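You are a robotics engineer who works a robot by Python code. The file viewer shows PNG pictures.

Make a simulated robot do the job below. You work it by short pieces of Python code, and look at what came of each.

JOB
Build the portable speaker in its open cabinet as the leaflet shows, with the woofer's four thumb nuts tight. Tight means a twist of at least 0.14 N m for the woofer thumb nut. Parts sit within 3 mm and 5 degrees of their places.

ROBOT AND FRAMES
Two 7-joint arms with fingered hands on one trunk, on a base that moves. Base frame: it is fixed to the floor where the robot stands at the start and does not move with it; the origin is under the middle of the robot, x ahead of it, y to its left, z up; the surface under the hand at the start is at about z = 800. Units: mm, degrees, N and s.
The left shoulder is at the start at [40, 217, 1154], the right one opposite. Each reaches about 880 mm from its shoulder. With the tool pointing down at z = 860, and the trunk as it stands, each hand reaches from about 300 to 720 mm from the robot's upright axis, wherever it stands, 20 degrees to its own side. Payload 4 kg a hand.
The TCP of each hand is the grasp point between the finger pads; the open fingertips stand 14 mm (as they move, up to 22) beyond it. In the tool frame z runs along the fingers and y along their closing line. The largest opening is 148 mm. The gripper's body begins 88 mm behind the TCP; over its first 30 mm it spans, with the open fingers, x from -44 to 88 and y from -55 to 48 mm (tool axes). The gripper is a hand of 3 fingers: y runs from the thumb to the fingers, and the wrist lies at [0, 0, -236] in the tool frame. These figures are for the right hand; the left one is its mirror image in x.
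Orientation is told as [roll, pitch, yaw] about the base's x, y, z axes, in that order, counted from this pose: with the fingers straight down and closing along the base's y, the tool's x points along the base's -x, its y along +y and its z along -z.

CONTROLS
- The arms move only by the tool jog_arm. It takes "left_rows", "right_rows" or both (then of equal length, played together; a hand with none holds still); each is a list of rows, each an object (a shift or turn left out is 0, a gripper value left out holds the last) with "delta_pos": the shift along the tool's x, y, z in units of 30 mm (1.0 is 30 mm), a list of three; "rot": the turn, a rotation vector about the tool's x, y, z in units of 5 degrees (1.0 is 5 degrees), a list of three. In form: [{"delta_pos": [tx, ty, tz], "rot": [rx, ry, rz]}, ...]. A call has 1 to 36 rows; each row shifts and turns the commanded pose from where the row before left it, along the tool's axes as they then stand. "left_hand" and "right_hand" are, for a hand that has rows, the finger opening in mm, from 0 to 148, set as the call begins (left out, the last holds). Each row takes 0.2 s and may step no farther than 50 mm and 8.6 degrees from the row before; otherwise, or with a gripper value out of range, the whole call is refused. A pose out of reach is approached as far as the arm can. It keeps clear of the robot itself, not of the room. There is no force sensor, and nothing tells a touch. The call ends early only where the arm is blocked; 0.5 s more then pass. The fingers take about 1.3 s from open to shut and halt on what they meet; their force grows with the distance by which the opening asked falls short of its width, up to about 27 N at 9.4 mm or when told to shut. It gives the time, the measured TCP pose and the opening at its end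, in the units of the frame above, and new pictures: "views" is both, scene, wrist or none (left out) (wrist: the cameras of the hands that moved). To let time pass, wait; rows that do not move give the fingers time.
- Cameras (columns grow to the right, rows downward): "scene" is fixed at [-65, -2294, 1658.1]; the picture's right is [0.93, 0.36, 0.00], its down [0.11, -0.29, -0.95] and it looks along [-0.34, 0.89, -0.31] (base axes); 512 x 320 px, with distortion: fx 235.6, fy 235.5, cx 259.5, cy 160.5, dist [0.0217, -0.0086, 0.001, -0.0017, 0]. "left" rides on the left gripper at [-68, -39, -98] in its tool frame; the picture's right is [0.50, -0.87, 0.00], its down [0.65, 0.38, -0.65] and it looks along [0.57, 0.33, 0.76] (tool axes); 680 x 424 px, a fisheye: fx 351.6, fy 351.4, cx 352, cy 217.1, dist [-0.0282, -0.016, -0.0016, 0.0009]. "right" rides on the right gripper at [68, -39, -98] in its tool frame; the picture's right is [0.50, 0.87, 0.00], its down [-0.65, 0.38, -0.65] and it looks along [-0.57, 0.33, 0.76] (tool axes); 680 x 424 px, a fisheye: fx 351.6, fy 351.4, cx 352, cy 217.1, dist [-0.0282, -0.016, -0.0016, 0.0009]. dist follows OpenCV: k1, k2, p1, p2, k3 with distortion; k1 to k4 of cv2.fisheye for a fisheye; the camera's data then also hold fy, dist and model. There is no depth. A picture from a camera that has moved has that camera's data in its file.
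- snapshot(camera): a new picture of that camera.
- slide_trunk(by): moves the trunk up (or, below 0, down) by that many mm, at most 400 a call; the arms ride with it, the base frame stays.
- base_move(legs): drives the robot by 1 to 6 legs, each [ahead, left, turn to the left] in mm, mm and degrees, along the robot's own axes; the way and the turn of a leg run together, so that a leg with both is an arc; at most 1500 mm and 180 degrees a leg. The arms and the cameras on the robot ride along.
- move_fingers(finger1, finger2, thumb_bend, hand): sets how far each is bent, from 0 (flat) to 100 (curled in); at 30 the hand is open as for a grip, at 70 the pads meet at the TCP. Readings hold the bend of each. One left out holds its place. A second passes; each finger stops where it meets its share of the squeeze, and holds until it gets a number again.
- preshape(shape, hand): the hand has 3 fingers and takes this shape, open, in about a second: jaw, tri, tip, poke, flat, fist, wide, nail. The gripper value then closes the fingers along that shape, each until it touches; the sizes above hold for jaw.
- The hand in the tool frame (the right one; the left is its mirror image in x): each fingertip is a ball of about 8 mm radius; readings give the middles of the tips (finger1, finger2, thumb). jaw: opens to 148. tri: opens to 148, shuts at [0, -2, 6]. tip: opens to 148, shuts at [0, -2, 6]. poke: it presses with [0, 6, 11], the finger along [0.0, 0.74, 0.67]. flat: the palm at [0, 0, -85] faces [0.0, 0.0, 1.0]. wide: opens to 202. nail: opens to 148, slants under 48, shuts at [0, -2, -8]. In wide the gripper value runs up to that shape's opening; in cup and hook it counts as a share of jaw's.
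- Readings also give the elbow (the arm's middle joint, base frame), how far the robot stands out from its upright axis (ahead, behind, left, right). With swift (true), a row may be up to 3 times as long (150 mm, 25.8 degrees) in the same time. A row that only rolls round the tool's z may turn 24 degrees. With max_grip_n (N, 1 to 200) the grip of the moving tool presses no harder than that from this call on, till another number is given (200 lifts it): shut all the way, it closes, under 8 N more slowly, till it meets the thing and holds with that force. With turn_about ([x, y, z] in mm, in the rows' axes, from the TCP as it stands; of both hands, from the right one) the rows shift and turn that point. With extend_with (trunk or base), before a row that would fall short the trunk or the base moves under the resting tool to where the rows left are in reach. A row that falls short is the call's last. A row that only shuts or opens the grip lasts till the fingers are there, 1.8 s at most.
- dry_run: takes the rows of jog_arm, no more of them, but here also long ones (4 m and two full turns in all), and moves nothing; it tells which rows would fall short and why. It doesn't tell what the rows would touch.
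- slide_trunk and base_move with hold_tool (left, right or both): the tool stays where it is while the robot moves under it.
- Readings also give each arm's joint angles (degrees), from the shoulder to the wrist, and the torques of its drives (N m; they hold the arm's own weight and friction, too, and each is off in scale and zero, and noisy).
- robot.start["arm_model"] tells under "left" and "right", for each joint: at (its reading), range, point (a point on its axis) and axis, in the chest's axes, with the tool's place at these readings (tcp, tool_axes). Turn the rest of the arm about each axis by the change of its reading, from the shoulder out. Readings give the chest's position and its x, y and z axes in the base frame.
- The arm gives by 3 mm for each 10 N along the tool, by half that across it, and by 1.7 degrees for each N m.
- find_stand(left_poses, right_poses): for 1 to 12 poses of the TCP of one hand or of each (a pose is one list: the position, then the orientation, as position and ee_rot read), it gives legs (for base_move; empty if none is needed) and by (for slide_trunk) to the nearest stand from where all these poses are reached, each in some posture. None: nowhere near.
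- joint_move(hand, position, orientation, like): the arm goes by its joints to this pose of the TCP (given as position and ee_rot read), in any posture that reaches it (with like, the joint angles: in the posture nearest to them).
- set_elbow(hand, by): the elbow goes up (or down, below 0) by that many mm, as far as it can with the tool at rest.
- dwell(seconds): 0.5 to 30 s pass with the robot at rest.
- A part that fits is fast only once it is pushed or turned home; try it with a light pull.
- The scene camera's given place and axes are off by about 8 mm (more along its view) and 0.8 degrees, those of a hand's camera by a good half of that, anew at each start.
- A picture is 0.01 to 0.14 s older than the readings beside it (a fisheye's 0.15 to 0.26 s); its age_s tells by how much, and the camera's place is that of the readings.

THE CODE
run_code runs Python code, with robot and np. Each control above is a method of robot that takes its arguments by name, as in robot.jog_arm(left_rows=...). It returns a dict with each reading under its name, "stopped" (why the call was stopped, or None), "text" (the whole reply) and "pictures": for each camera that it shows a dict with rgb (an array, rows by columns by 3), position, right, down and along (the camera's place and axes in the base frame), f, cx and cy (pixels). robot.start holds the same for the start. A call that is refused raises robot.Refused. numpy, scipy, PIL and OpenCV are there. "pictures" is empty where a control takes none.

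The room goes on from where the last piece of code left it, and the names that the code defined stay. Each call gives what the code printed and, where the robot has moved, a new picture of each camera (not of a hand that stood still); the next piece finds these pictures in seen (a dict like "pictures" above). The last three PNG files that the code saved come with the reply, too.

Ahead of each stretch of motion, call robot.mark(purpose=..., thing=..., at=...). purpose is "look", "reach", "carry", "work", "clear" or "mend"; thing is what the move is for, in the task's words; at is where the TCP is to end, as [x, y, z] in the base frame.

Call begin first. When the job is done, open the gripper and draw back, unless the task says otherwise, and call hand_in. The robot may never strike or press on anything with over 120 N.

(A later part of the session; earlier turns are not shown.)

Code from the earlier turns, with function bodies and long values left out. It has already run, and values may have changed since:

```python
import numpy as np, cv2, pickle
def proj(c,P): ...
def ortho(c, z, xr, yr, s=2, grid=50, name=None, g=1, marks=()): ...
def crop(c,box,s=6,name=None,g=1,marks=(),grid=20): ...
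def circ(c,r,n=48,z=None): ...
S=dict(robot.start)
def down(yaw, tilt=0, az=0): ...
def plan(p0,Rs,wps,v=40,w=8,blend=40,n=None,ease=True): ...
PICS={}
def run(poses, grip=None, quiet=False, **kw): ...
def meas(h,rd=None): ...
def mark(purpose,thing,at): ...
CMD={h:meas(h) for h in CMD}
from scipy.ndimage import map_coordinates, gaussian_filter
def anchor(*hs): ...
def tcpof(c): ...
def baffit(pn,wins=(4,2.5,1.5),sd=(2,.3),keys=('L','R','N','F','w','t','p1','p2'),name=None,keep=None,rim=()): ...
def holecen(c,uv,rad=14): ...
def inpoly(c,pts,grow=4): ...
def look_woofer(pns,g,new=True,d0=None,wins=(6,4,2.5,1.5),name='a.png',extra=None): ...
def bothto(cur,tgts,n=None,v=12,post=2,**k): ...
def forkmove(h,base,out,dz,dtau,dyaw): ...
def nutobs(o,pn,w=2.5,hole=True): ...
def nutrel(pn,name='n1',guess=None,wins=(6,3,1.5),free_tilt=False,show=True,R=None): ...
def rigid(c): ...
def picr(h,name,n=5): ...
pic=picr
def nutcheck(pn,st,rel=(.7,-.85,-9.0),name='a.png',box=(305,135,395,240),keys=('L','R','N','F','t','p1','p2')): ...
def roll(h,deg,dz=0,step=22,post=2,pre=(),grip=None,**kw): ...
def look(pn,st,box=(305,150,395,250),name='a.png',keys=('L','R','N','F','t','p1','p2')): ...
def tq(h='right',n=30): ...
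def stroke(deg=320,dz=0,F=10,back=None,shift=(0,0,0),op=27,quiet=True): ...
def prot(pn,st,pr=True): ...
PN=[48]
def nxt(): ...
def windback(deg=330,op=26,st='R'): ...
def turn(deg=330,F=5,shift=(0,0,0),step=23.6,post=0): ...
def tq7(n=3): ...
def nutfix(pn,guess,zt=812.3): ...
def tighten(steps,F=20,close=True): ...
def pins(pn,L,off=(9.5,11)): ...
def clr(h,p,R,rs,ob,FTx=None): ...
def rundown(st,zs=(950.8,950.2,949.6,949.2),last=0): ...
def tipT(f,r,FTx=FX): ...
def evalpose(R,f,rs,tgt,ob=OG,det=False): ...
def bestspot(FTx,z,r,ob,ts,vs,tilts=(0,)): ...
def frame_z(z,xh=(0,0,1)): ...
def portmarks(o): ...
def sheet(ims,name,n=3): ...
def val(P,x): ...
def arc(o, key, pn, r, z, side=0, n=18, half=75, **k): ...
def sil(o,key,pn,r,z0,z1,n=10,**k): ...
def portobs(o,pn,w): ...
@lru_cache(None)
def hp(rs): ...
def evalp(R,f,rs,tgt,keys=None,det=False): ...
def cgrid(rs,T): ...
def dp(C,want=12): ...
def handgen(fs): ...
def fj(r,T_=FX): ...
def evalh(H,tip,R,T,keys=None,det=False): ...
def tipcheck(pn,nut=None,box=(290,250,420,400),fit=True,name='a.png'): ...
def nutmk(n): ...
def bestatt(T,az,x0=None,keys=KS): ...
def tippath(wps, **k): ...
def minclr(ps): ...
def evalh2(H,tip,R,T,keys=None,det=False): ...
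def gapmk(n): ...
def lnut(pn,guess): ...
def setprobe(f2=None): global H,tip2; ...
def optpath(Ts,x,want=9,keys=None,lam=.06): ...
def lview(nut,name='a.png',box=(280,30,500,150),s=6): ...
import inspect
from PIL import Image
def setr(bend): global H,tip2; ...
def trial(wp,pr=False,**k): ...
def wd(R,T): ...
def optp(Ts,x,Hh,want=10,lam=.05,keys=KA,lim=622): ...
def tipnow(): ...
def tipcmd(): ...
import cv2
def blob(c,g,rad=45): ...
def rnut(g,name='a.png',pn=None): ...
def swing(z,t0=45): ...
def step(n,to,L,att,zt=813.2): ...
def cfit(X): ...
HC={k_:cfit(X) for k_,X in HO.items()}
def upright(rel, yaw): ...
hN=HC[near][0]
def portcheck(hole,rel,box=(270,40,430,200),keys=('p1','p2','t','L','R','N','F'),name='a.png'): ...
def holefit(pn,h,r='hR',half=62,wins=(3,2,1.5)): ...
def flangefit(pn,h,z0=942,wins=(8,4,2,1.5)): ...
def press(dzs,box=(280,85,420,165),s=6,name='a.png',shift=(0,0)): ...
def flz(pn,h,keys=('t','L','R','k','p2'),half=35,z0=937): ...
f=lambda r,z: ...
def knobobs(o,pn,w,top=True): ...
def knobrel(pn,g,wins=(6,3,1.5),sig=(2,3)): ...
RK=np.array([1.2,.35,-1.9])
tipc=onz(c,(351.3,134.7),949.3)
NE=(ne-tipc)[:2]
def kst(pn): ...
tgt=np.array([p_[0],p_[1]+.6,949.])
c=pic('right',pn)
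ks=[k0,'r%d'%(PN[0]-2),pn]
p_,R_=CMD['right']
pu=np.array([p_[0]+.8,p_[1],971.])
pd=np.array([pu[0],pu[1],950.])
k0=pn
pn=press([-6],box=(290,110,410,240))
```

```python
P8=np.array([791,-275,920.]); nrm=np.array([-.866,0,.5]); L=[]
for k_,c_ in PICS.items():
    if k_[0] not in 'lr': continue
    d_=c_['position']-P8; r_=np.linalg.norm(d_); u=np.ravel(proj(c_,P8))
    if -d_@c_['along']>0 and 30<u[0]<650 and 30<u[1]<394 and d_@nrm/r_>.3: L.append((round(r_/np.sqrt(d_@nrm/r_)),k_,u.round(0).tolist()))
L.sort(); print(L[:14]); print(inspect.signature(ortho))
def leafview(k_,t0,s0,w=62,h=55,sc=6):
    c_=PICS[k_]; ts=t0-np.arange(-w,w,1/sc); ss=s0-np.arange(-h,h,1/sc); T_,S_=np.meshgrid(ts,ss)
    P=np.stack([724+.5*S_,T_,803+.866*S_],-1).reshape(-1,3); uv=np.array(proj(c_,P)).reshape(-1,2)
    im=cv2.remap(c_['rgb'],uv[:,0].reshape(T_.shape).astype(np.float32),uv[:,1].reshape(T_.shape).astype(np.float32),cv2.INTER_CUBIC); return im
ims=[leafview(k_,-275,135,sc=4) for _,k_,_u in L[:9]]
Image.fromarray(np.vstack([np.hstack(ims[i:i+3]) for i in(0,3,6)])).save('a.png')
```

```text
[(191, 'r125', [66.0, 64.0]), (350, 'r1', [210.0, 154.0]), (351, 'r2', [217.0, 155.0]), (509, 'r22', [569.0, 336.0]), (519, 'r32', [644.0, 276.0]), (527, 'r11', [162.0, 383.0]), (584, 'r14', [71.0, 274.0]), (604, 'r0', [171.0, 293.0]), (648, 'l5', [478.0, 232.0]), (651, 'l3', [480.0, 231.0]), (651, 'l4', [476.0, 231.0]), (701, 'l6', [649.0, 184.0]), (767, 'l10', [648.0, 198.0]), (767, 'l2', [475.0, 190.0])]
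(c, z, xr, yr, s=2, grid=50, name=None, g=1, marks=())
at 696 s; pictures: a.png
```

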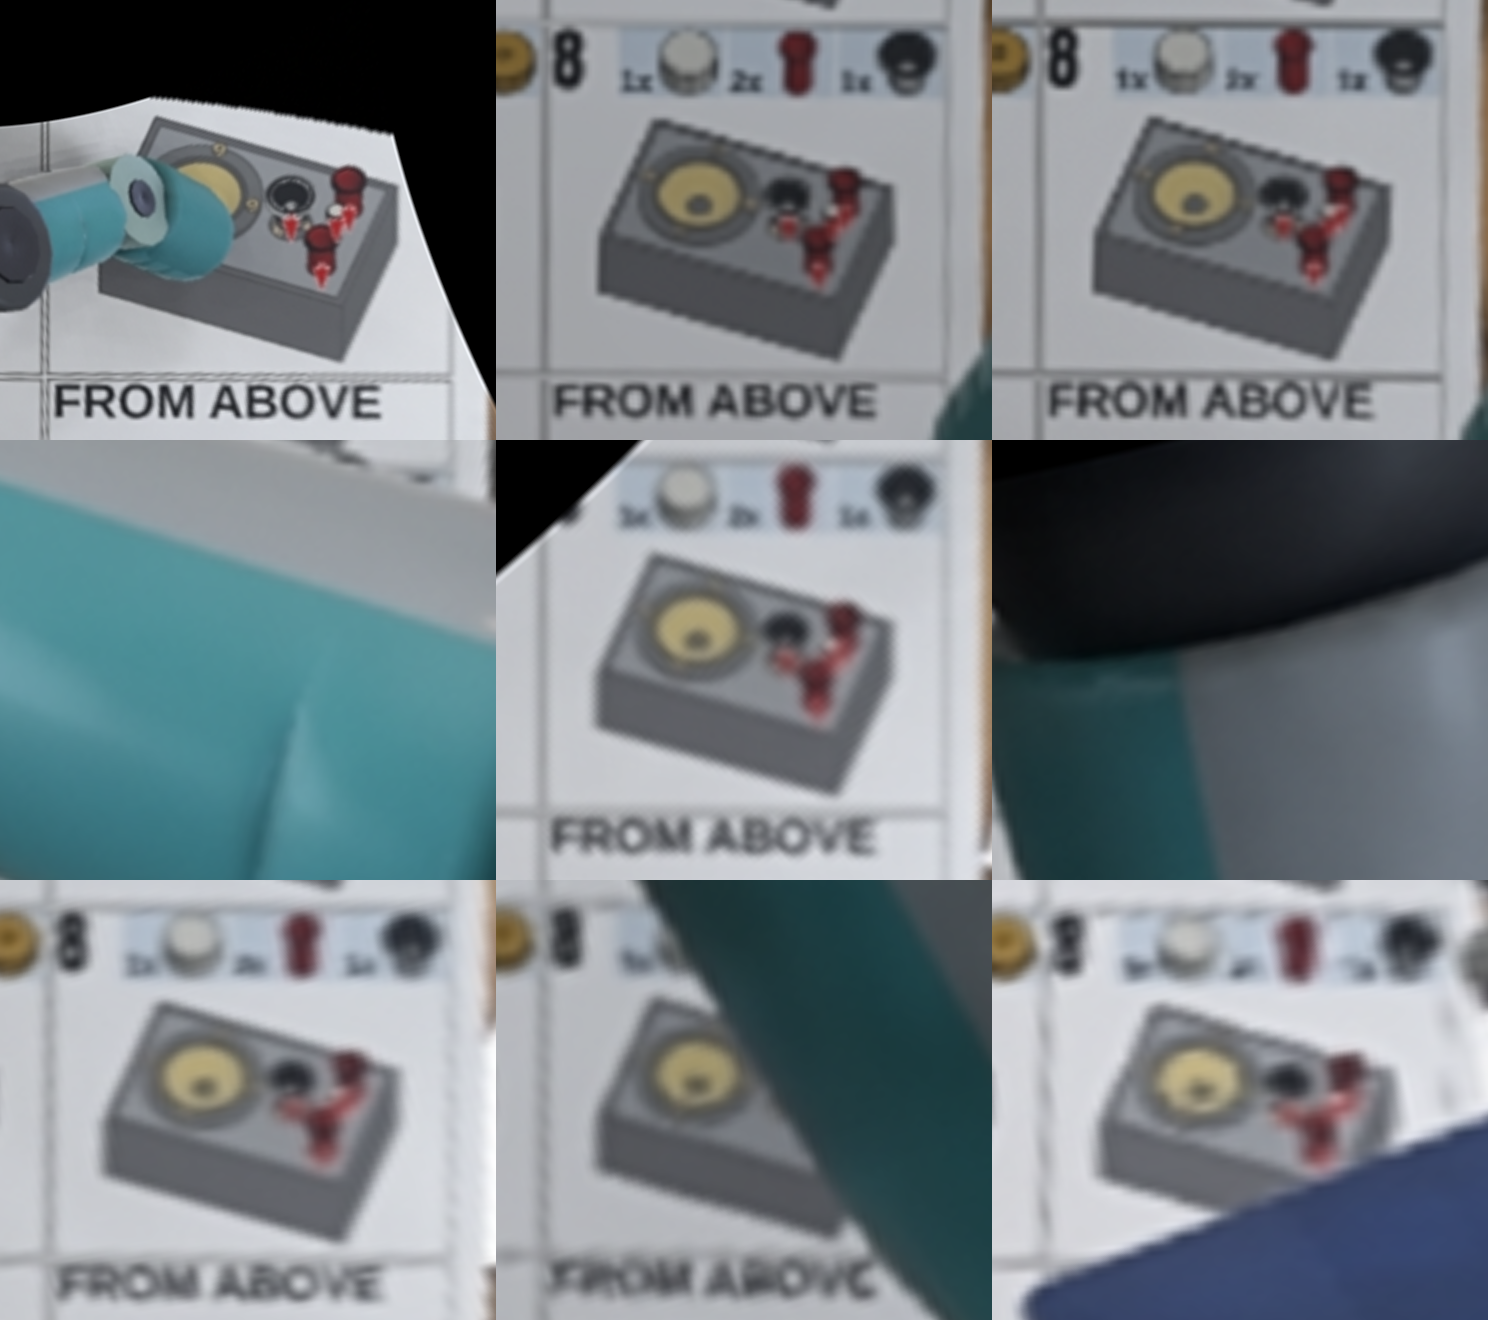

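```python
def best(t0,s0,n=3):
    P=np.array([724+.5*s0,t0,803+.866*s0]); L=[]
    for k_,c_ in PICS.items():
        if k_[0] not in 'lr': continue
        d_=c_['position']-P; r_=np.linalg.norm(d_); u=np.ravel(proj(c_,P))
        if -d_@c_['along']>0 and 20<u[0]<660 and 20<u[1]<404 and d_@nrm/r_>.3: L.append((round(r_/np.sqrt(d_@nrm/r_)),k_))
    L.sort(); return L[:n]
print(best(-170,45,6),best(-60,45,6),best(35,45,6))
ims=[leafview(k_,t0,48,w=42,h=34,sc=9) for k_,t0 in(('r125',-172),('r124',-172),('r122',-66),('r120',35))]
Image.fromarray(np.vstack([np.hstack(ims[i:i+2]) for i in(0,2)])).save('a.png')
```

```text
[(132, 'r126'), (141, 'r127'), (191, 'r159'), (201, 'r160'), (205, 'r125'), (210, 'r124')] [(170, 'r4'), (170, 'r5'), (208, 'r122'), (211, 'r123'), (222, 'r121'), (231, 'r126')] [(199, 'r113'), (200, 'r112'), (208, 'r111'), (220, 'r121'), (226, 'r110'), (242, 'r119')]
at 696 s; pictures: a.png
```

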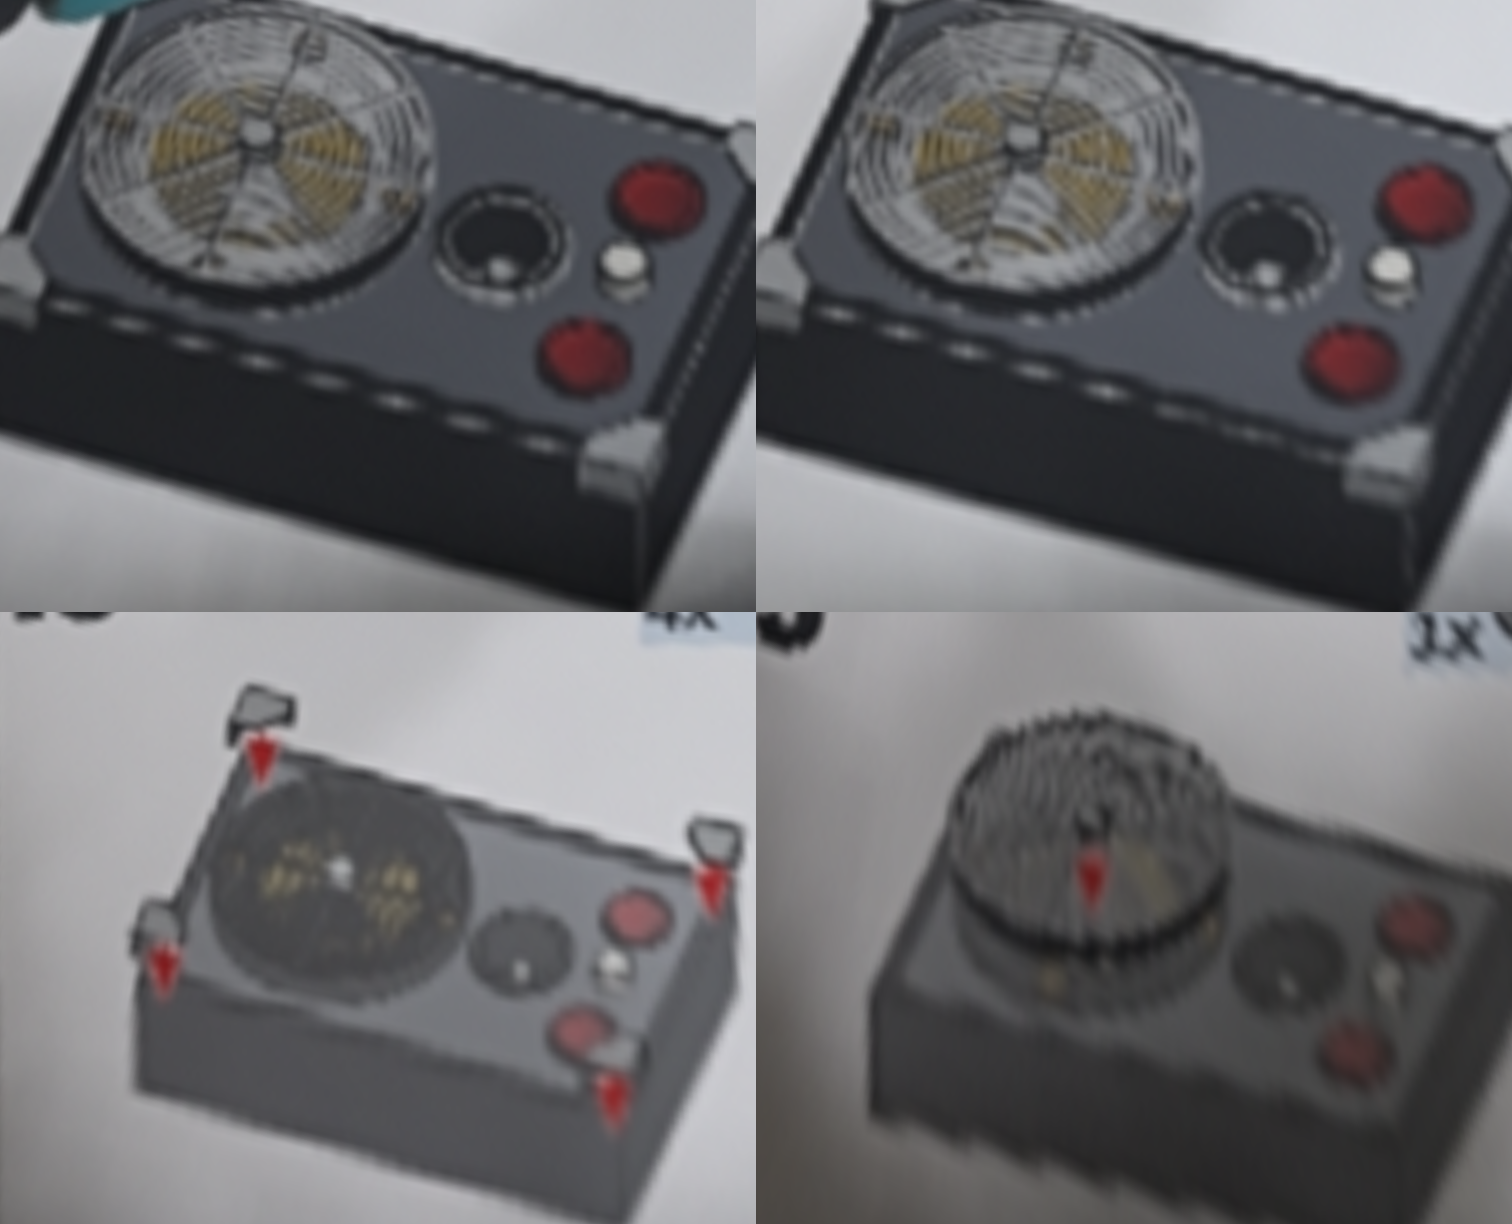

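```python
ims=[leafview(k_,-198,50,w=17,h=24,sc=20) for k_ in('r126','r127')]
Image.fromarray(np.clip(255*(np.hstack(ims)/255.)**.6,0,255).astype(np.uint8)).save('a.png')
ims=[leafview(k_,-92,48,w=17,h=24,sc=20) for k_ in('r4','r5')]
Image.fromarray(np.hstack(ims)).save('b.png')
```

```text
at 696 s; pictures: a.png, b.png
```

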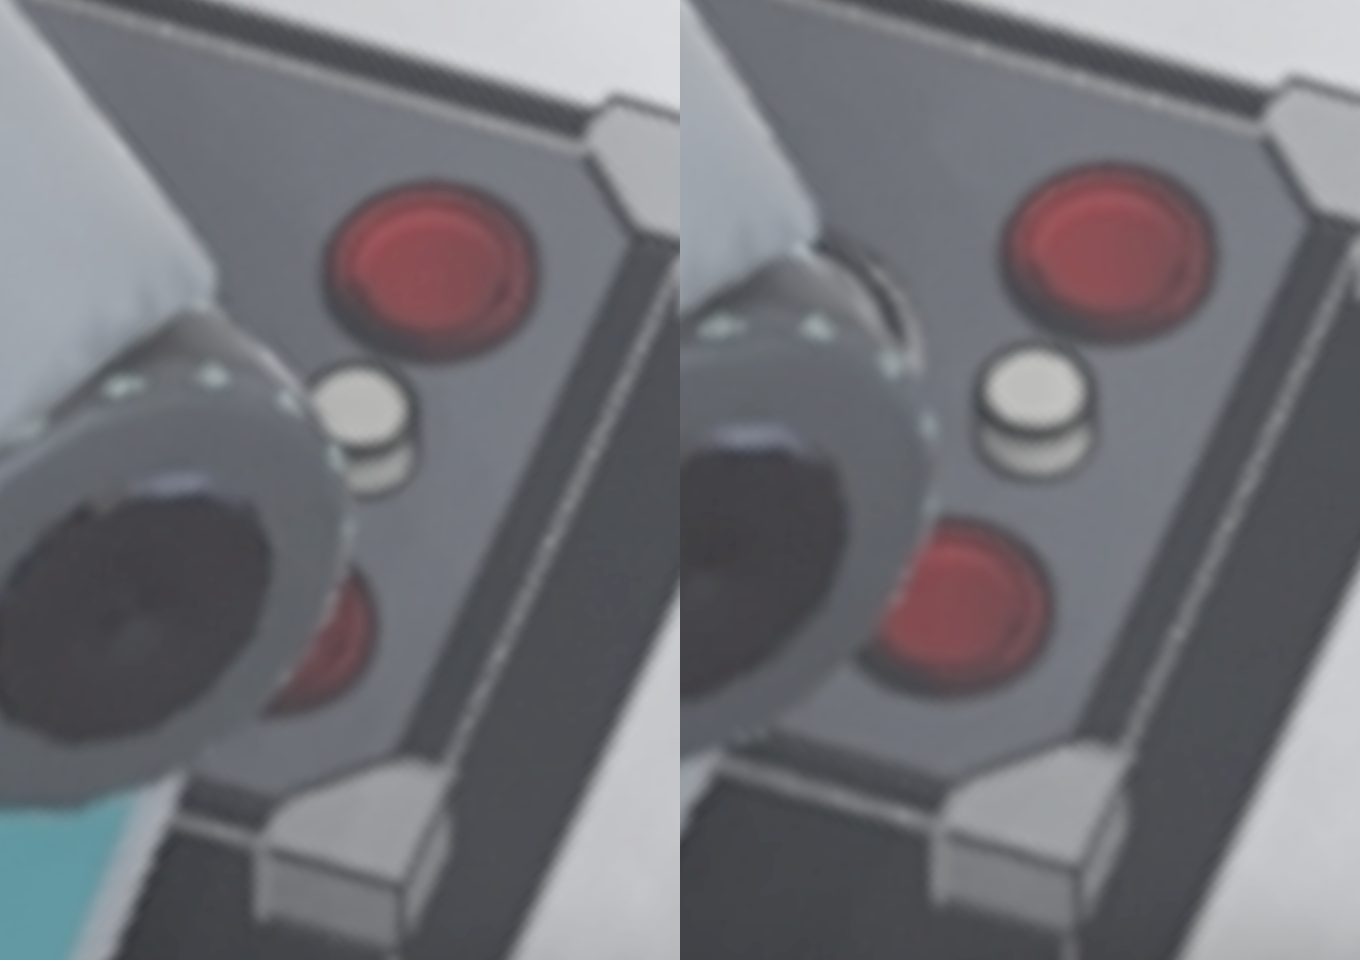

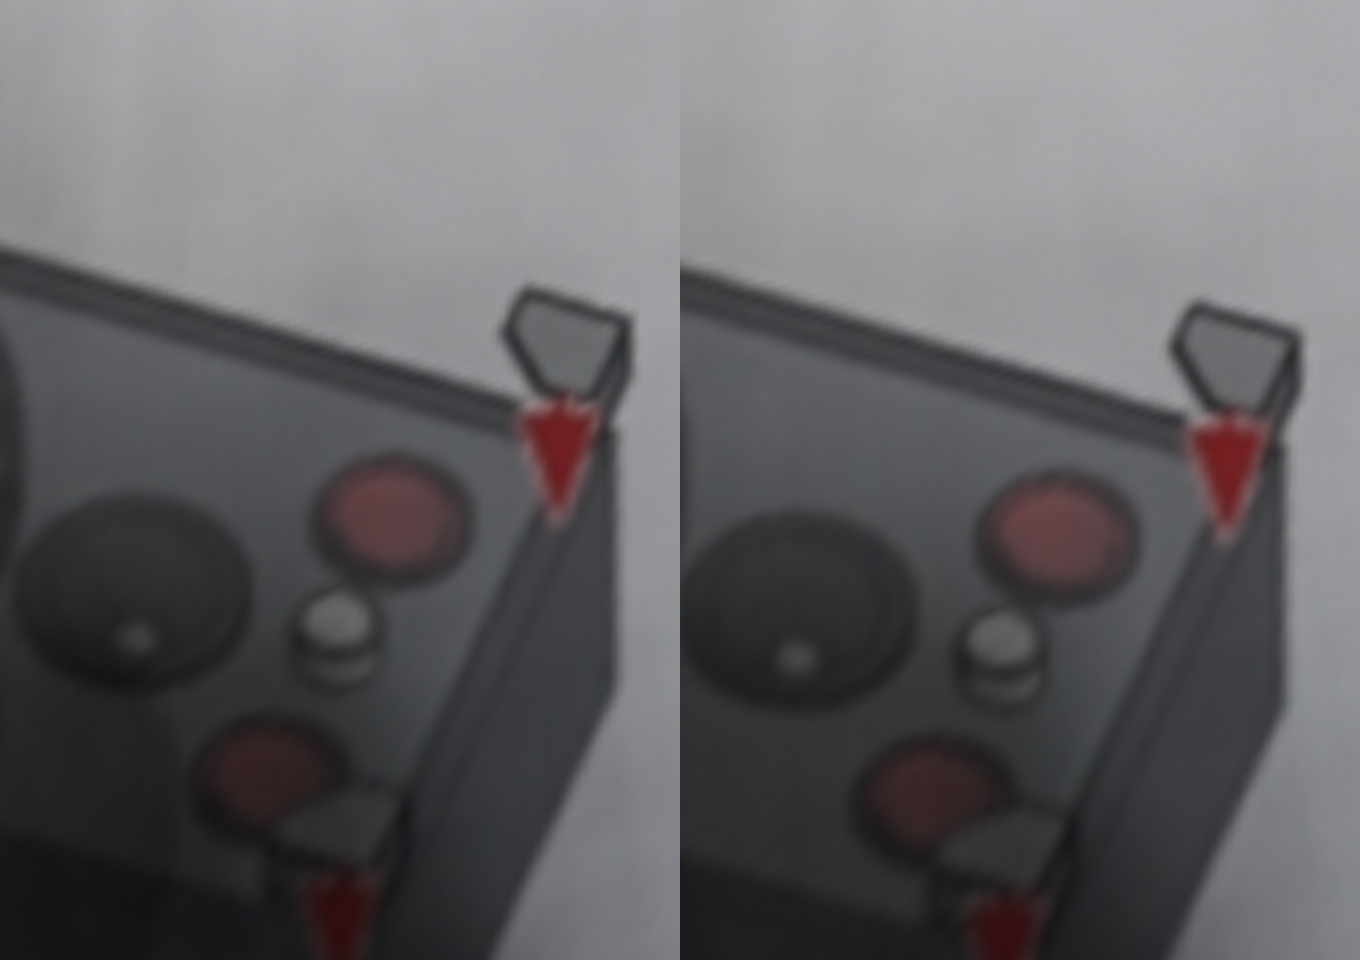

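```python
def col_edges(k_,x0=350,x1=356):
    im=gaussian_filter(PICS[k_]['rgb'].astype(float),(.6,.6,0))[:,x0:x1].mean(1); g=im[:,0]; d=np.gradient(g); out=[]
    for lo,hi,sg in((132,150,1),(215,235,-1)):
        j=lo+np.argmax(sg*d[lo:hi]); a,b,c_=sg*d[j-1:j+2]; out.append(round(j+.5*(a-c_)/(a-2*b+c_),2))
    return out
for k_ in ['r%d'%i for i in(160,161,162,163,164,165,166,167,168,169,170,171,172,176,177)]:
    c_=PICS[k_]; print(k_,col_edges(k_),'kin',c_['tcp'][0].round(1),'reg',tcpof(c_)[0].round(1))
```

```text
r160 [np.float64(140.41), np.float64(224.46)] kin [ 611.7 -110.6  859.6] reg [ 611.7 -110.6  859.6]
r161 [np.float64(140.88), np.float64(224.55)] kin [529.7  63.6 996.6] reg [529.4  62.4 997.1]
r162 [np.float64(140.53), np.float64(225.74)] kin [529.   64.1 968.7] reg [528.6  63.2 969.8]
r163 [np.float64(140.57), np.float64(225.79)] kin [531.7  64.1 968.1] reg [530.5  62.7 968. ]
r164 [np.float64(140.26), np.float64(225.2)] kin [531.6  63.3 957.1] reg [531.   63.3 956.2]
r165 [np.float64(141.76), np.float64(226.5)] kin [532.   63.5 952.2] reg [531.4  62.6 953.1]
r166 [np.float64(142.12), np.float64(228.24)] kin [531.9  63.6 951.2] reg [530.8  62.6 951.3]
r167 [np.float64(142.4), np.float64(229.01)] kin [532.   64.7 951.4] reg [531.1  64.1 950.4]
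r168 [np.float64(139.15), np.float64(224.59)] kin [531.4  63.  953.5] reg [530.9  62.2 953. ]
r169 [np.float64(139.02), np.float64(224.09)] kin [530.8  64.  961.3] reg [530.8  64.  961.3]
r170 [np.float64(138.89), np.float64(224.08)] kin [531.3  63.6 966.9] reg [530.3  62.1 967.6]
r171 [np.float64(138.71), np.float64(224.04)] kin [530.6  63.3 953.8] reg [530.1  62.1 953.9]
r172 [np.float64(139.02), np.float64(224.29)] kin [531.   63.5 953.5] reg [530.6  63.5 952.7]
r176 [np.float64(139.06), np.float64(223.5)] kin [529.6  62.7 953.5] reg [529.7  61.6 954.5]
r177 [np.float64(140.78), np.float64(225.84)] kin [528.8  63.9 959. ] reg [528.6  63.4 957.2]
at 696 s; pictures: none, as the robot has not moved
```

```python
mark('mend','knob (lift clear and set on again)',[531,64,953])
p_,R_=CMD['right']
r=run({'right':[(p_,R_)]},{'right':0},max_grip_n=15,quiet=True)
ps=[(p_+[0.3,0,dz],R_) for dz in(6,16,27,33,33,27,18,11,8,8,8)]; run({'right':ps})
pn=nxt(); c=pic('right',pn); baffit(pn,sd=(1.5,.15),keys=('t','L','R','F','p2'),wins=(3,1.5)); p1,R1=tcpof(c); print(p1.round(1),(p1+R1@RK-tipc).round(1))
crop(c,(310,100,390,180),10,g=.8,marks=[circ([tipc[0],tipc[1],934.8],np.linalg.norm(NE))],name='a.png')
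```

```text
right [530.9  64.  967.7] [ 0.2  0.2 41.2] err [-0.9 -0.6  3.7] [0.  0.3 0.2] w 22.2 bend [65.0, 64.0, 64.0] tips [[15.7, 9.0, 4.2], [-17.1, 9.1, 6.2], [0.2, -19.9, 6.1]] 
  q [94.4, 38.2, -86.2, 111.9, -123.1, 116.4, 83.6] tq [12.83, -0.35, 6.93, 0.18, -0.24, -0.14, 0.0]
clock 698.8 chest [  82.8  228.6 1153.2]

r178 [-0.8  -0.95  0.06  0.09  0.03  0.1 ]; 
rms 0.52 bad: [(('cft', 'r178'), 0.9)]
[529.8  62.6 967.6] [-0.5 -0.6 20.2]
at 699 s; pictures: scene, right, a.png
```

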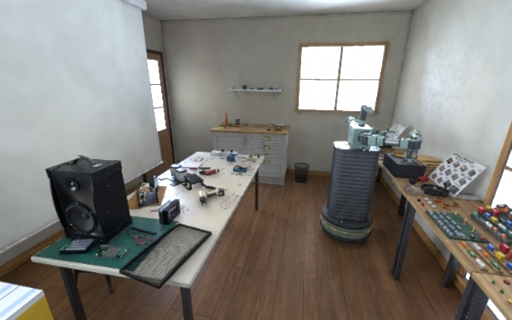

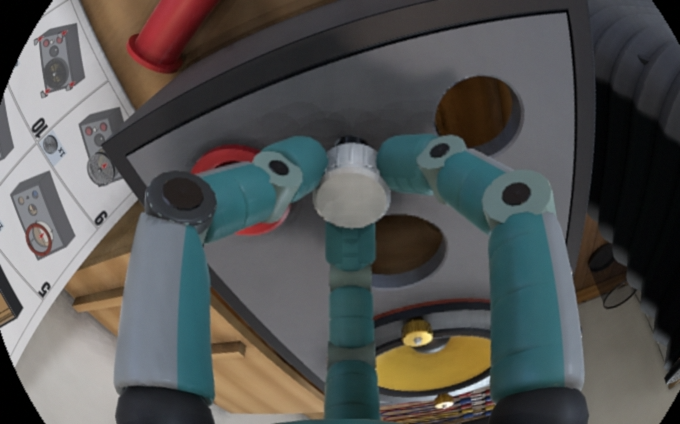

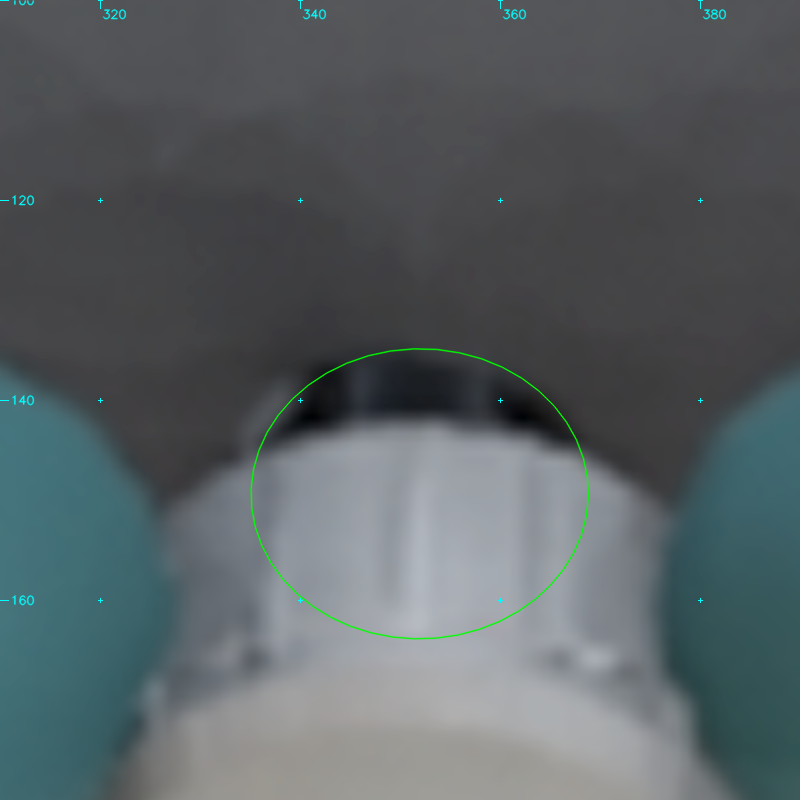

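```python
p_,R_=CMD['right']; tgt=np.array([p_[0],p_[1]+.3,943.])
run({'right':plan(p_,R_,[(tgt,R_)],n=6)+[(tgt,R_)]})
pn=nxt(); pic('right',pn); print(col_edges(pn),PICS[pn]['tcp'][0].round(1))
mark('work','knob (press and turn home)',[531,64,952])
for a in(38,38):
    r=roll('right',-a,step=8,post=1,quiet=True); pn=nxt(); pic('right',pn); print(col_edges(pn),PICS[pn]['tcp'][0].round(1),S['right_joint torques'],S['right_fingertips'])
crop(PICS[pn],(290,110,410,240),6,g=.8,name='a.png')
```

```text
right [530.5  64.2 949.7] [-0.  -0.1 41.1] err [-1.3 -0.6  6.7] [ 0.1 -0.1  0.1] w 22.4 bend [64.0, 65.0, 64.0] tips [[17.1, 8.9, 4.7], [-15.6, 8.7, 4.0], [-0.6, -18.1, 6.5]] 
  q [92.5, 38.4, -86.7, 112.1, -124.5, 114.8, 84.4] tq [8.55, -0.3, 3.6, -0.25, -0.35, -0.58, -0.08]
clock 700.3 chest [  80.8  228.6 1152.3]
[np.float64(142.37), np.float64(228.31)] [530.6  63.1 950. ]
[np.float64(143.59), np.float64(229.46)] [530.6  62.1 950.3] [9.61, -0.62, 4.75, 0.2, -0.63, -0.5, 0.18] [[17.8, 8.2, 5.1], [-15.1, 11.4, 4.2], [-0.6, -18.1, 6.5]]
[np.float64(145.02), np.float64(231.92)] [529.8  62.7 950.2] [9.33, -0.83, 5.27, -0.4, -0.67, -0.65, 0.26] [[17.0, 10.0, 5.2], [-15.0, 8.9, 5.5], [0.5, -18.0, 5.8]]
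at 704 s; pictures: scene, right, a.png
```

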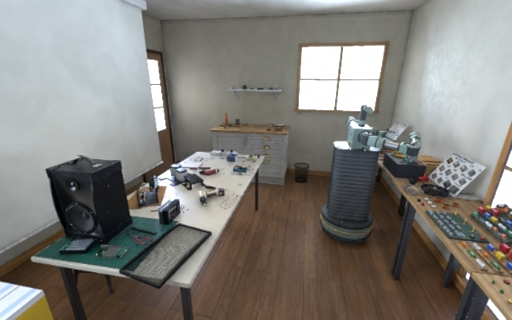

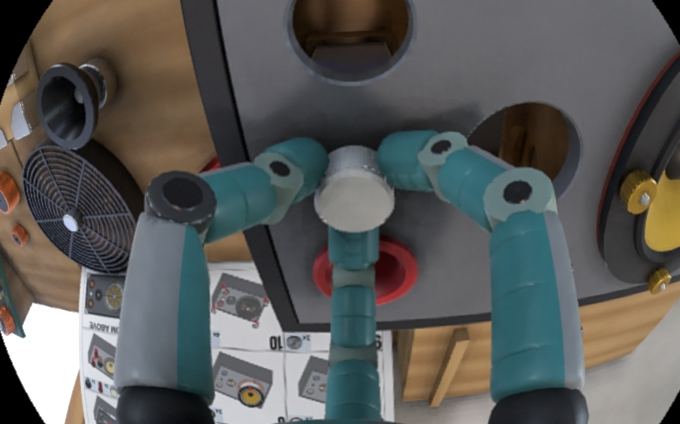

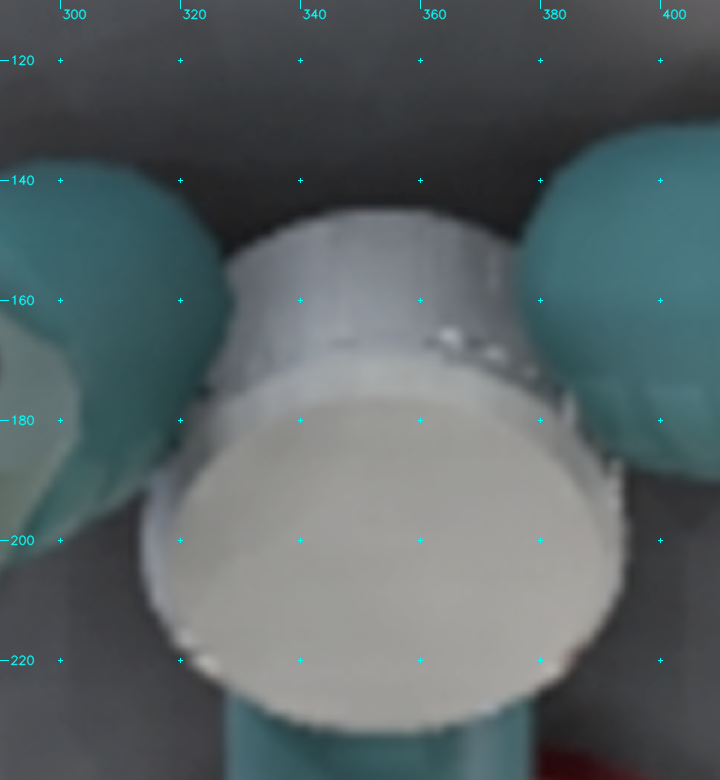

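```python
mark('work','knob (light pull to test the fit)',[530.5,63.5,959])
p_,R_=CMD['right']; p1=np.array([p_[0],p_[1],950.]); 
r=run({'right':[CMD['right']]},{'right':0},max_grip_n=2,quiet=True); pn=nxt(); pic('right',pn); print(col_edges(pn),PICS[pn]['tcp'][0].round(1),S['right_joint torques'],S['right_fingertips'])
run({'right':plan(p_,R_,[(p1,R_)],n=3)+[(p1,R_)]},quiet=True); pn=nxt(); pic('right',pn); print(col_edges(pn),PICS[pn]['tcp'][0].round(1),S['right_joint torques'],S['right_fingertips']); k0=pn
pn=press([-6],box=(290,110,410,240)); print(col_edges(pn))
sheet([crop(PICS[k_],(290,110,410,240),6,g=.8) for k_ in(k0,pn)],'a.png',2)
```

```text
[np.float64(147.72), np.float64(233.74)] [530.5  62.8 949.3] [9.53, -0.63, 4.25, 0.48, -0.65, -0.64, -0.08] [[16.7, 11.6, 5.4], [-18.2, 8.2, 6.6], [-0.5, -19.4, 5.8]]
[np.float64(144.94), np.float64(230.34)] [531.3  63.2 952. ] [14.0, 0.77, 7.22, 0.95, -0.12, -0.14, -0.04] [[17.3, 10.9, 6.1], [-18.0, 8.9, 5.9], [-0.5, -19.4, 5.8]]
r184 cmd [531.8  64.8 956. ] tcp [531.   62.4 957.8] tq [14.19, 0.98, 6.73, 0.35] [[18.0, 10.5, 6.6], [-17.7, 9.2, 6.0], [-0.5, -19.4, 5.8]] None
[np.float64(144.7), np.float64(229.69)]
at 707 s; pictures: scene, right, a.png
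```

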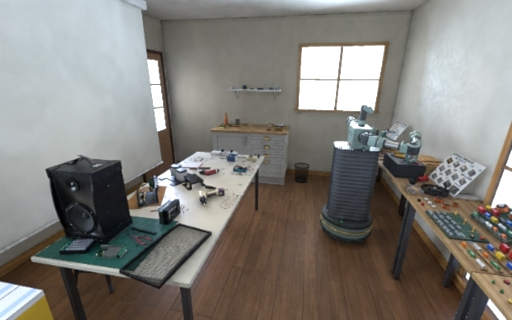

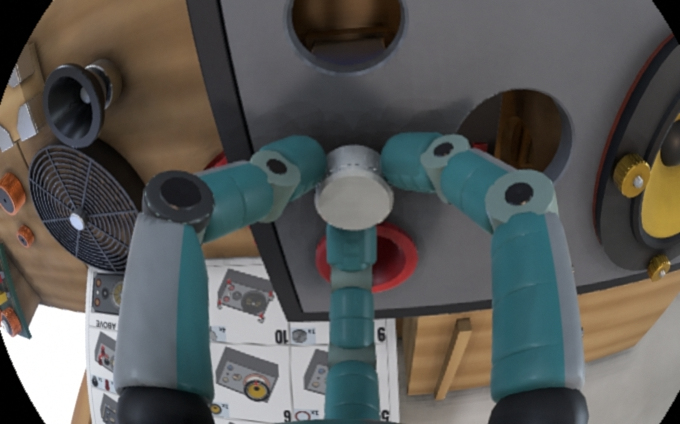

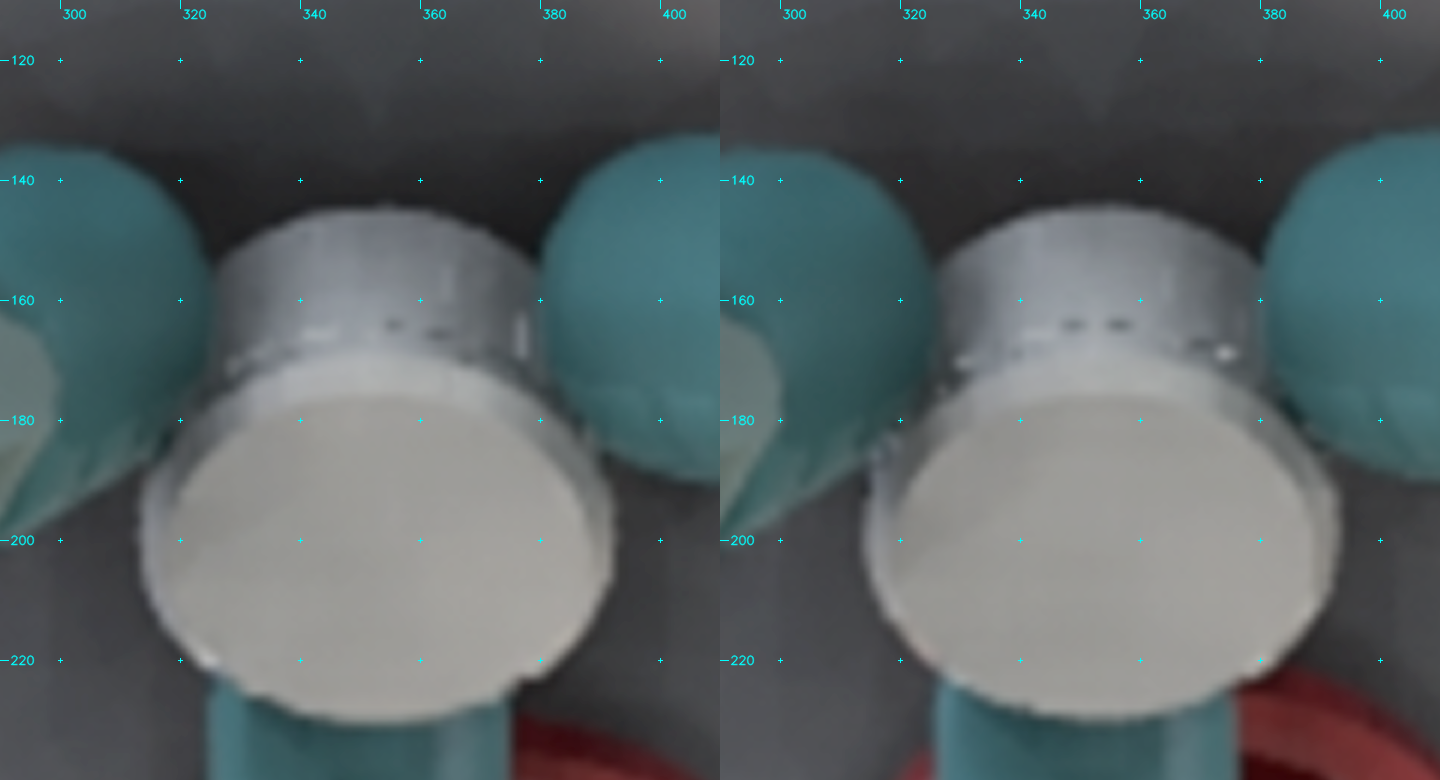

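```python
mark('work','knob (press home)',[530,63,968])
p_,R_=CMD['right']; pd=np.array([p_[0],p_[1],948.]); run({'right':plan(p_,R_,[(pd,R_)],n=3)},quiet=True)
run({'right':[(pd,R_)]*2},{'right':36},quiet=True); pn=nxt(); pic('right',pn); print(col_edges(pn),PICS[pn]['tcp'][0].round(1)); kst(pn)
pu=np.array([p_[0]-1.3,p_[1]-.6,972.]); Rn=down(0)
run({'right':plan(pd,R_,[(pu,Rn)],n=5)},quiet=True)
run({'right':[(pu,Rn)]},{'right':0},max_grip_n=200,quiet=True); print(S['right_fingertips'],meas('right')[0].round(1),S['right_joint torques'][:4])
pn=nxt(); c=pic('right',pn); k0=pn
pn=press([23,30,36],box=(290,100,410,220),s=5)
ks=[k0]+['r%d'%(PN[0]-i) for i in(3,2,1)]
sheet([crop(PICS[k_],(300,105,400,205),4,g=.8) for k_ in ks],'a.png',4)
```

```text
[np.float64(141.74), np.float64(228.03)] [529.4  63.  951.4]

r185 [ 0.08 -1.04  0.19 -0.07  0.17  0.01]; 
rms 0.41 bad: []
r185 tcp [529.4  62.  951.6] knob top [527.5  62.6 956.4] [ 1.9 -0.6 -4.8]
Traceback (most recent call last):
  File "code350", line 5, in <module>
    run({'right':plan(pd,R_,[(pu,Rn)],n=5)},quiet=True)
    ~~~^^^^^^^^^^^^^^^^^^^^^^^^^^^^^^^^^^^^^^^^^^^^^^^^
Refused: row 3 steps farther than a row can; nothing moved
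at 709 s; pictures: scene, right
```

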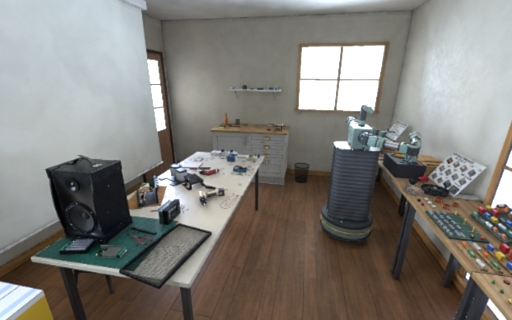

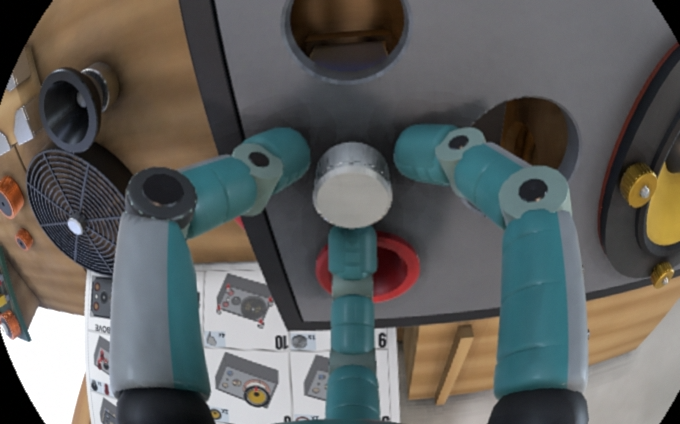

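```python
Rn=CMD['right'][1]; pu=np.array([530.6,64.3,972.])
run({'right':plan(pd,Rn,[(pu,Rn)],n=3)},quiet=True)
run({'right':[(pu,Rn)]},{'right':0},max_grip_n=200,quiet=True); print(S['right_fingertips'],meas('right')[0].round(1),S['right_joint torques'][:4])
pn=nxt(); c=pic('right',pn); k0=pn
pn=press([23,30,35],box=(290,100,410,220),s=5)
ks=[k0]+['r%d'%(PN[0]-i) for i in(3,2,1)]
sheet([crop(PICS[k_],(300,105,400,205),4,g=.8) for k_ in ks],'a.png',4)
```

```text
[[5.5, 2.4, 6.0], [-5.2, 2.7, 5.3], [-0.3, -5.5, 6.5]] [528.4  63.  975.9] [13.23, 0.21, 6.36, 0.75]
r187 cmd [530.6  64.3 949. ] tcp [529.8  62.7 968.9] tq [-1.75, -1.45, -4.21, -0.02] [[3.9, 3.2, 5.9], [-6.0, 3.2, 6.1], [-0.3, -5.5, 6.5]] None
r188 cmd [530.6  64.3 942. ] tcp [529.7  62.9 968.8] tq [-6.86, -1.26, -7.91, 0.82] [[3.3, 3.9, 5.7], [-6.0, 3.2, 6.1], [-0.3, -5.5, 6.5]] None
STOPPED: stopped in row 3 (right hand): the arm was blocked; the commanded pose is now the measured one
right [533.3  63.3 970.3] [  0.3  -0.4 -34.8] err [ 2.7 -1.  33.3] [ 0.  -0.5  0.2] w 0.1 bend [71.0, 71.0, 70.0] tips [[5.0, 2.9, 5.6], [-5.4, 2.6, 6.5], [-0.3, -5.5, 6.5]] 
  q [86.7, 37.4, -74.9, 111.8, -134.5, 129.1, 152.3] tq [10.12, 0.43, 3.93, 0.42, -1.16, -0.82, -0.01]
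clock 716.2 chest [  83.3  227.8 1151.8]
clock: 716.2
left_position: [408.2, 621.2, 1051.0]
left_ee_rot: [-76.7, -4.3, 51.4]
left_grip_width: 146.1
left_shape: wide
left_bend: [30.0, 30.0, 31.0]
left_fingertips: [[-71.0, 40.8, 6.6], [71.4, 41.2, 6.0], [-0.4, -82.0, 4.7]]
left_joint angles: [48.0, 101.0, -64.7, 126.1, 0.5, 22.4, -115.2]
left_joint torques: [5.18, 11.45, 7.68, 0.92, 0.11, 0.32, 0.14]
left_elbow: [-38.7, 811.7, 1193.4]
right_position: [515.3, 151.4, 970.3]
right_ee_rot: [0.3, -0.4, -25.2]
right_grip_width: 0.1
right_shape: tri
right_bend: [71.0, 71.0, 70.0]
right_fingertips: [[5.0, 2.9, 5.6], [-5.4, 2.6, 6.5], [-0.3, -5
r189 cmd [530.6  64.3 937. ] tcp [533.3  63.3 970.3] tq [10.12, 0.43, 3.93, 0.42] [[5.0, 2.9, 5.6], [-5.4, 2.6, 6.5], [-0.3, -5.5, 6.5]] stopped in row 3 (right hand): the arm was blocked; the commanded pose is now the measured one
at 716 s; pictures: scene, right, a.png
```

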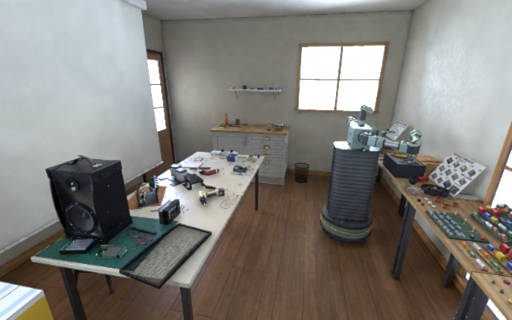

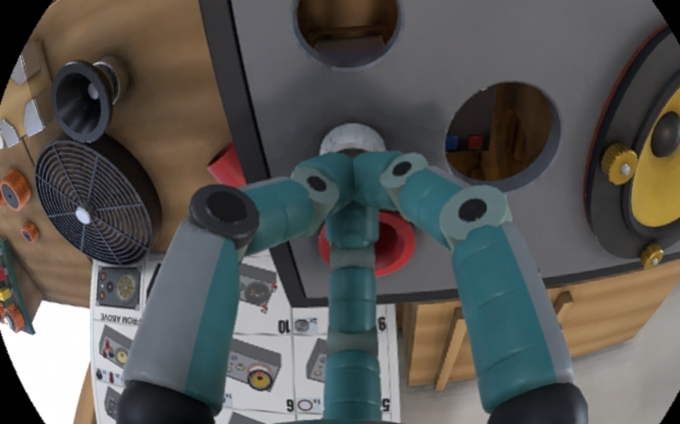

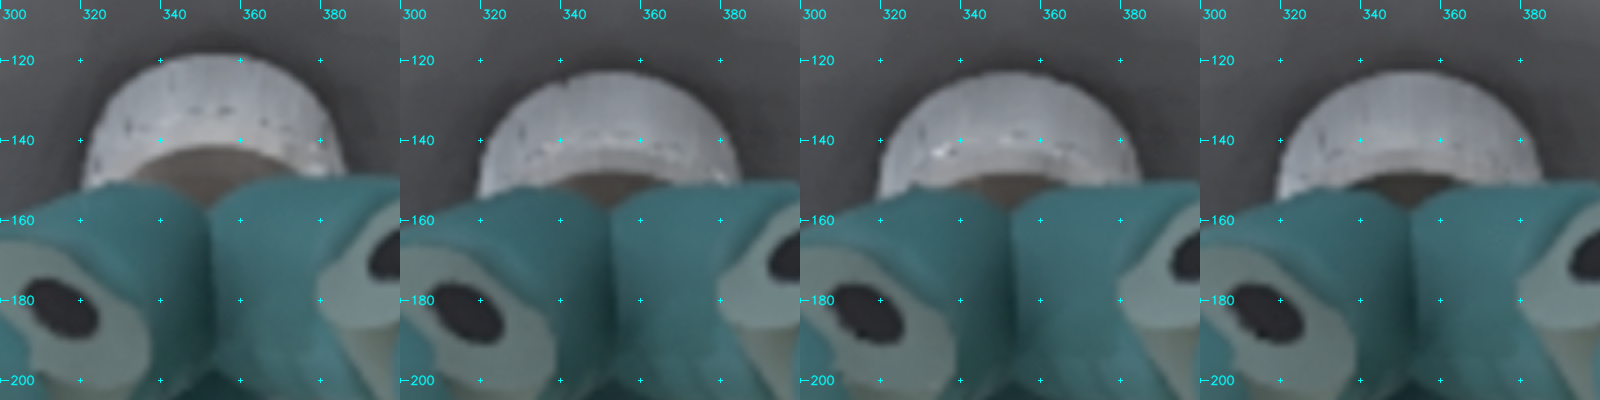

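```python
for k_ in('r186','r187','r188','r189'):
    baffit(k_,sd=(3,.15),keys=('t','L','R','F','p2'),wins=(9,5,3,1.5)); c_=PICS[k_]; print(k_,'kin',c_['tcp'][0].round(1),'reg',tcpof(c_)[0].round(1))
print(CMD['right'][0],S['robot x, y, heading'],S['chest position'])
sheet([crop(PICS[k_],(180,0,680,330),1.6,g=.8,marks=[circ(HC['t'][0],30.4),circ(hN,20.5),circ([625.7,-253.5,829],95)]) for k_ in('r188','r189')],'a.png',2)
```

```text
r186 [-0.93 -1.44 -0.28  0.02  0.14  0.09]; 
rms 0.46 bad: []
r186 kin [528.7  62.7 976. ] reg [527.8  61.3 975.7]

r187 [-1.38 -0.56  0.64  0.03  0.1   0.12]; 
rms 0.42 bad: []
r187 kin [529.7  62.4 968.9] reg [528.4  61.8 969.6]

r188 [-1.09 -0.63  0.6   0.01  0.13  0.13]; 
rms 0.42 bad: []
r188 kin [529.4  62.5 968.8] reg [528.3  61.9 969.4]

r189 [-4.25 -1.24 -1.07 -0.03  0.1   0.17]; 
rms 0.4 bad: []
r189 kin [533.   63.  970.7] reg [528.7  61.7 969.6]
[533.33254616  63.34386483 970.3       ] [40.7, 236.5, 9.3] [44.1, 238.5, 1151.8]
at 716 s; pictures: a.png
```

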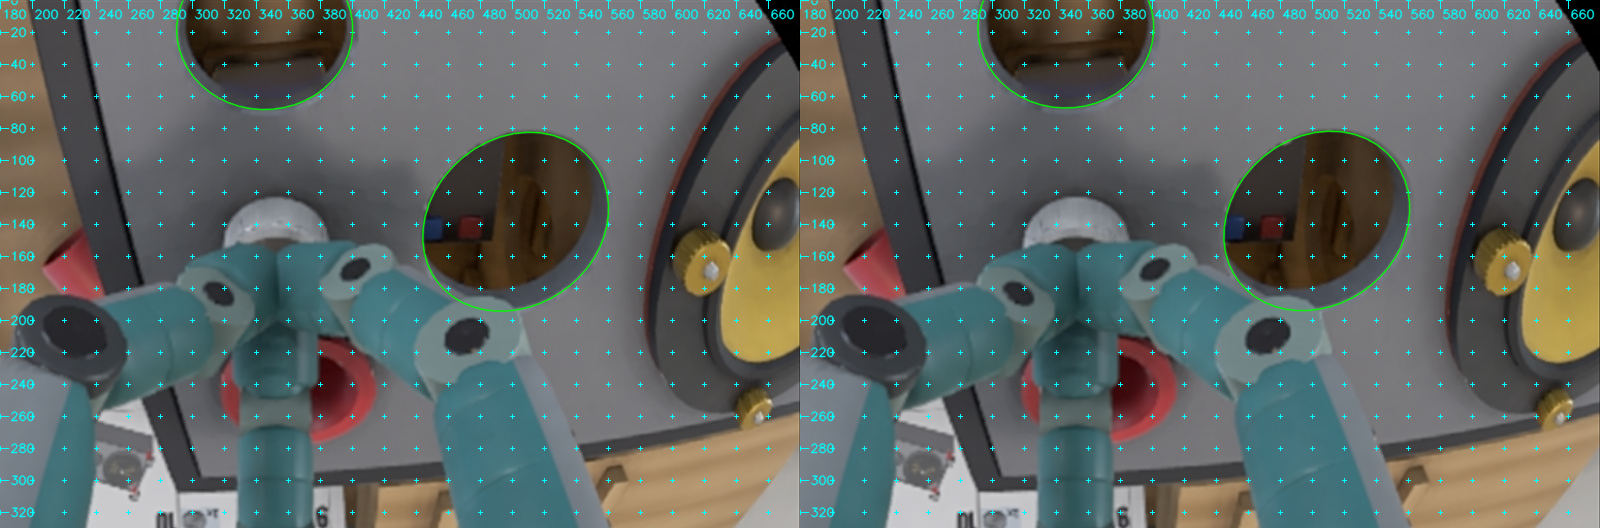

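```python
mark('work','knob (light pull to test the fit)',[530.5,63.5,958])
anchor('right'); R_=down(-35); pu=np.array([531.5,64.3,973.])
run({'right':plan(*CMD['right'],[(pu,R_)],n=2)},quiet=True)
run({'right':[(pu,R_)]*2},{'right':38},quiet=True); print(S['right_fingertips'],meas('right')[0].round(1))
pd=np.array([531.5,64.3,951.]); run({'right':plan(pu,R_,[(pd,R_)],n=4)+[(pd,R_)]},quiet=True)
r=run({'right':[CMD['right']]},{'right':0},max_grip_n=2,quiet=True); pn=nxt(); pic('right',pn); k0=pn; print(col_edges(pn),PICS[pn]['tcp'][0].round(1),S['right_joint torques'],S['right_fingertips'])
pn=press([-5],box=(290,110,410,240)); print(col_edges(pn),PICS[pn]['tcp'][0].round(1))
sheet([crop(PICS[k_],(290,110,410,240),6,g=.8) for k_ in(k0,pn)],'a.png',2)
```

```text
[[22.6, 13.6, 6.5], [-24.1, 12.8, 6.7], [-0.3, -27.1, 5.9]] [530.6  63.7 970.7]
[np.float64(145.01), np.float64(231.3)] [528.3  62.3 951. ] [11.7, -0.72, 5.52, 0.2, -0.24, -0.4, -0.03] [[17.8, 11.4, 5.8], [-17.2, 10.1, 6.7], [0.2, -20.1, 6.5]]
r191 cmd [531.5  64.3 956. ] tcp [530.2  64.  953.3] tq [14.15, 0.71, 7.06, 1.18] [[17.8, 11.4, 5.8], [-17.2, 10.1, 6.7], [0.4, -20.4, 6.0]] None
[np.float64(144.39), np.float64(230.32)] [529.7  63.4 953. ]
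at 722 s; pictures: scene, right, a.png
```

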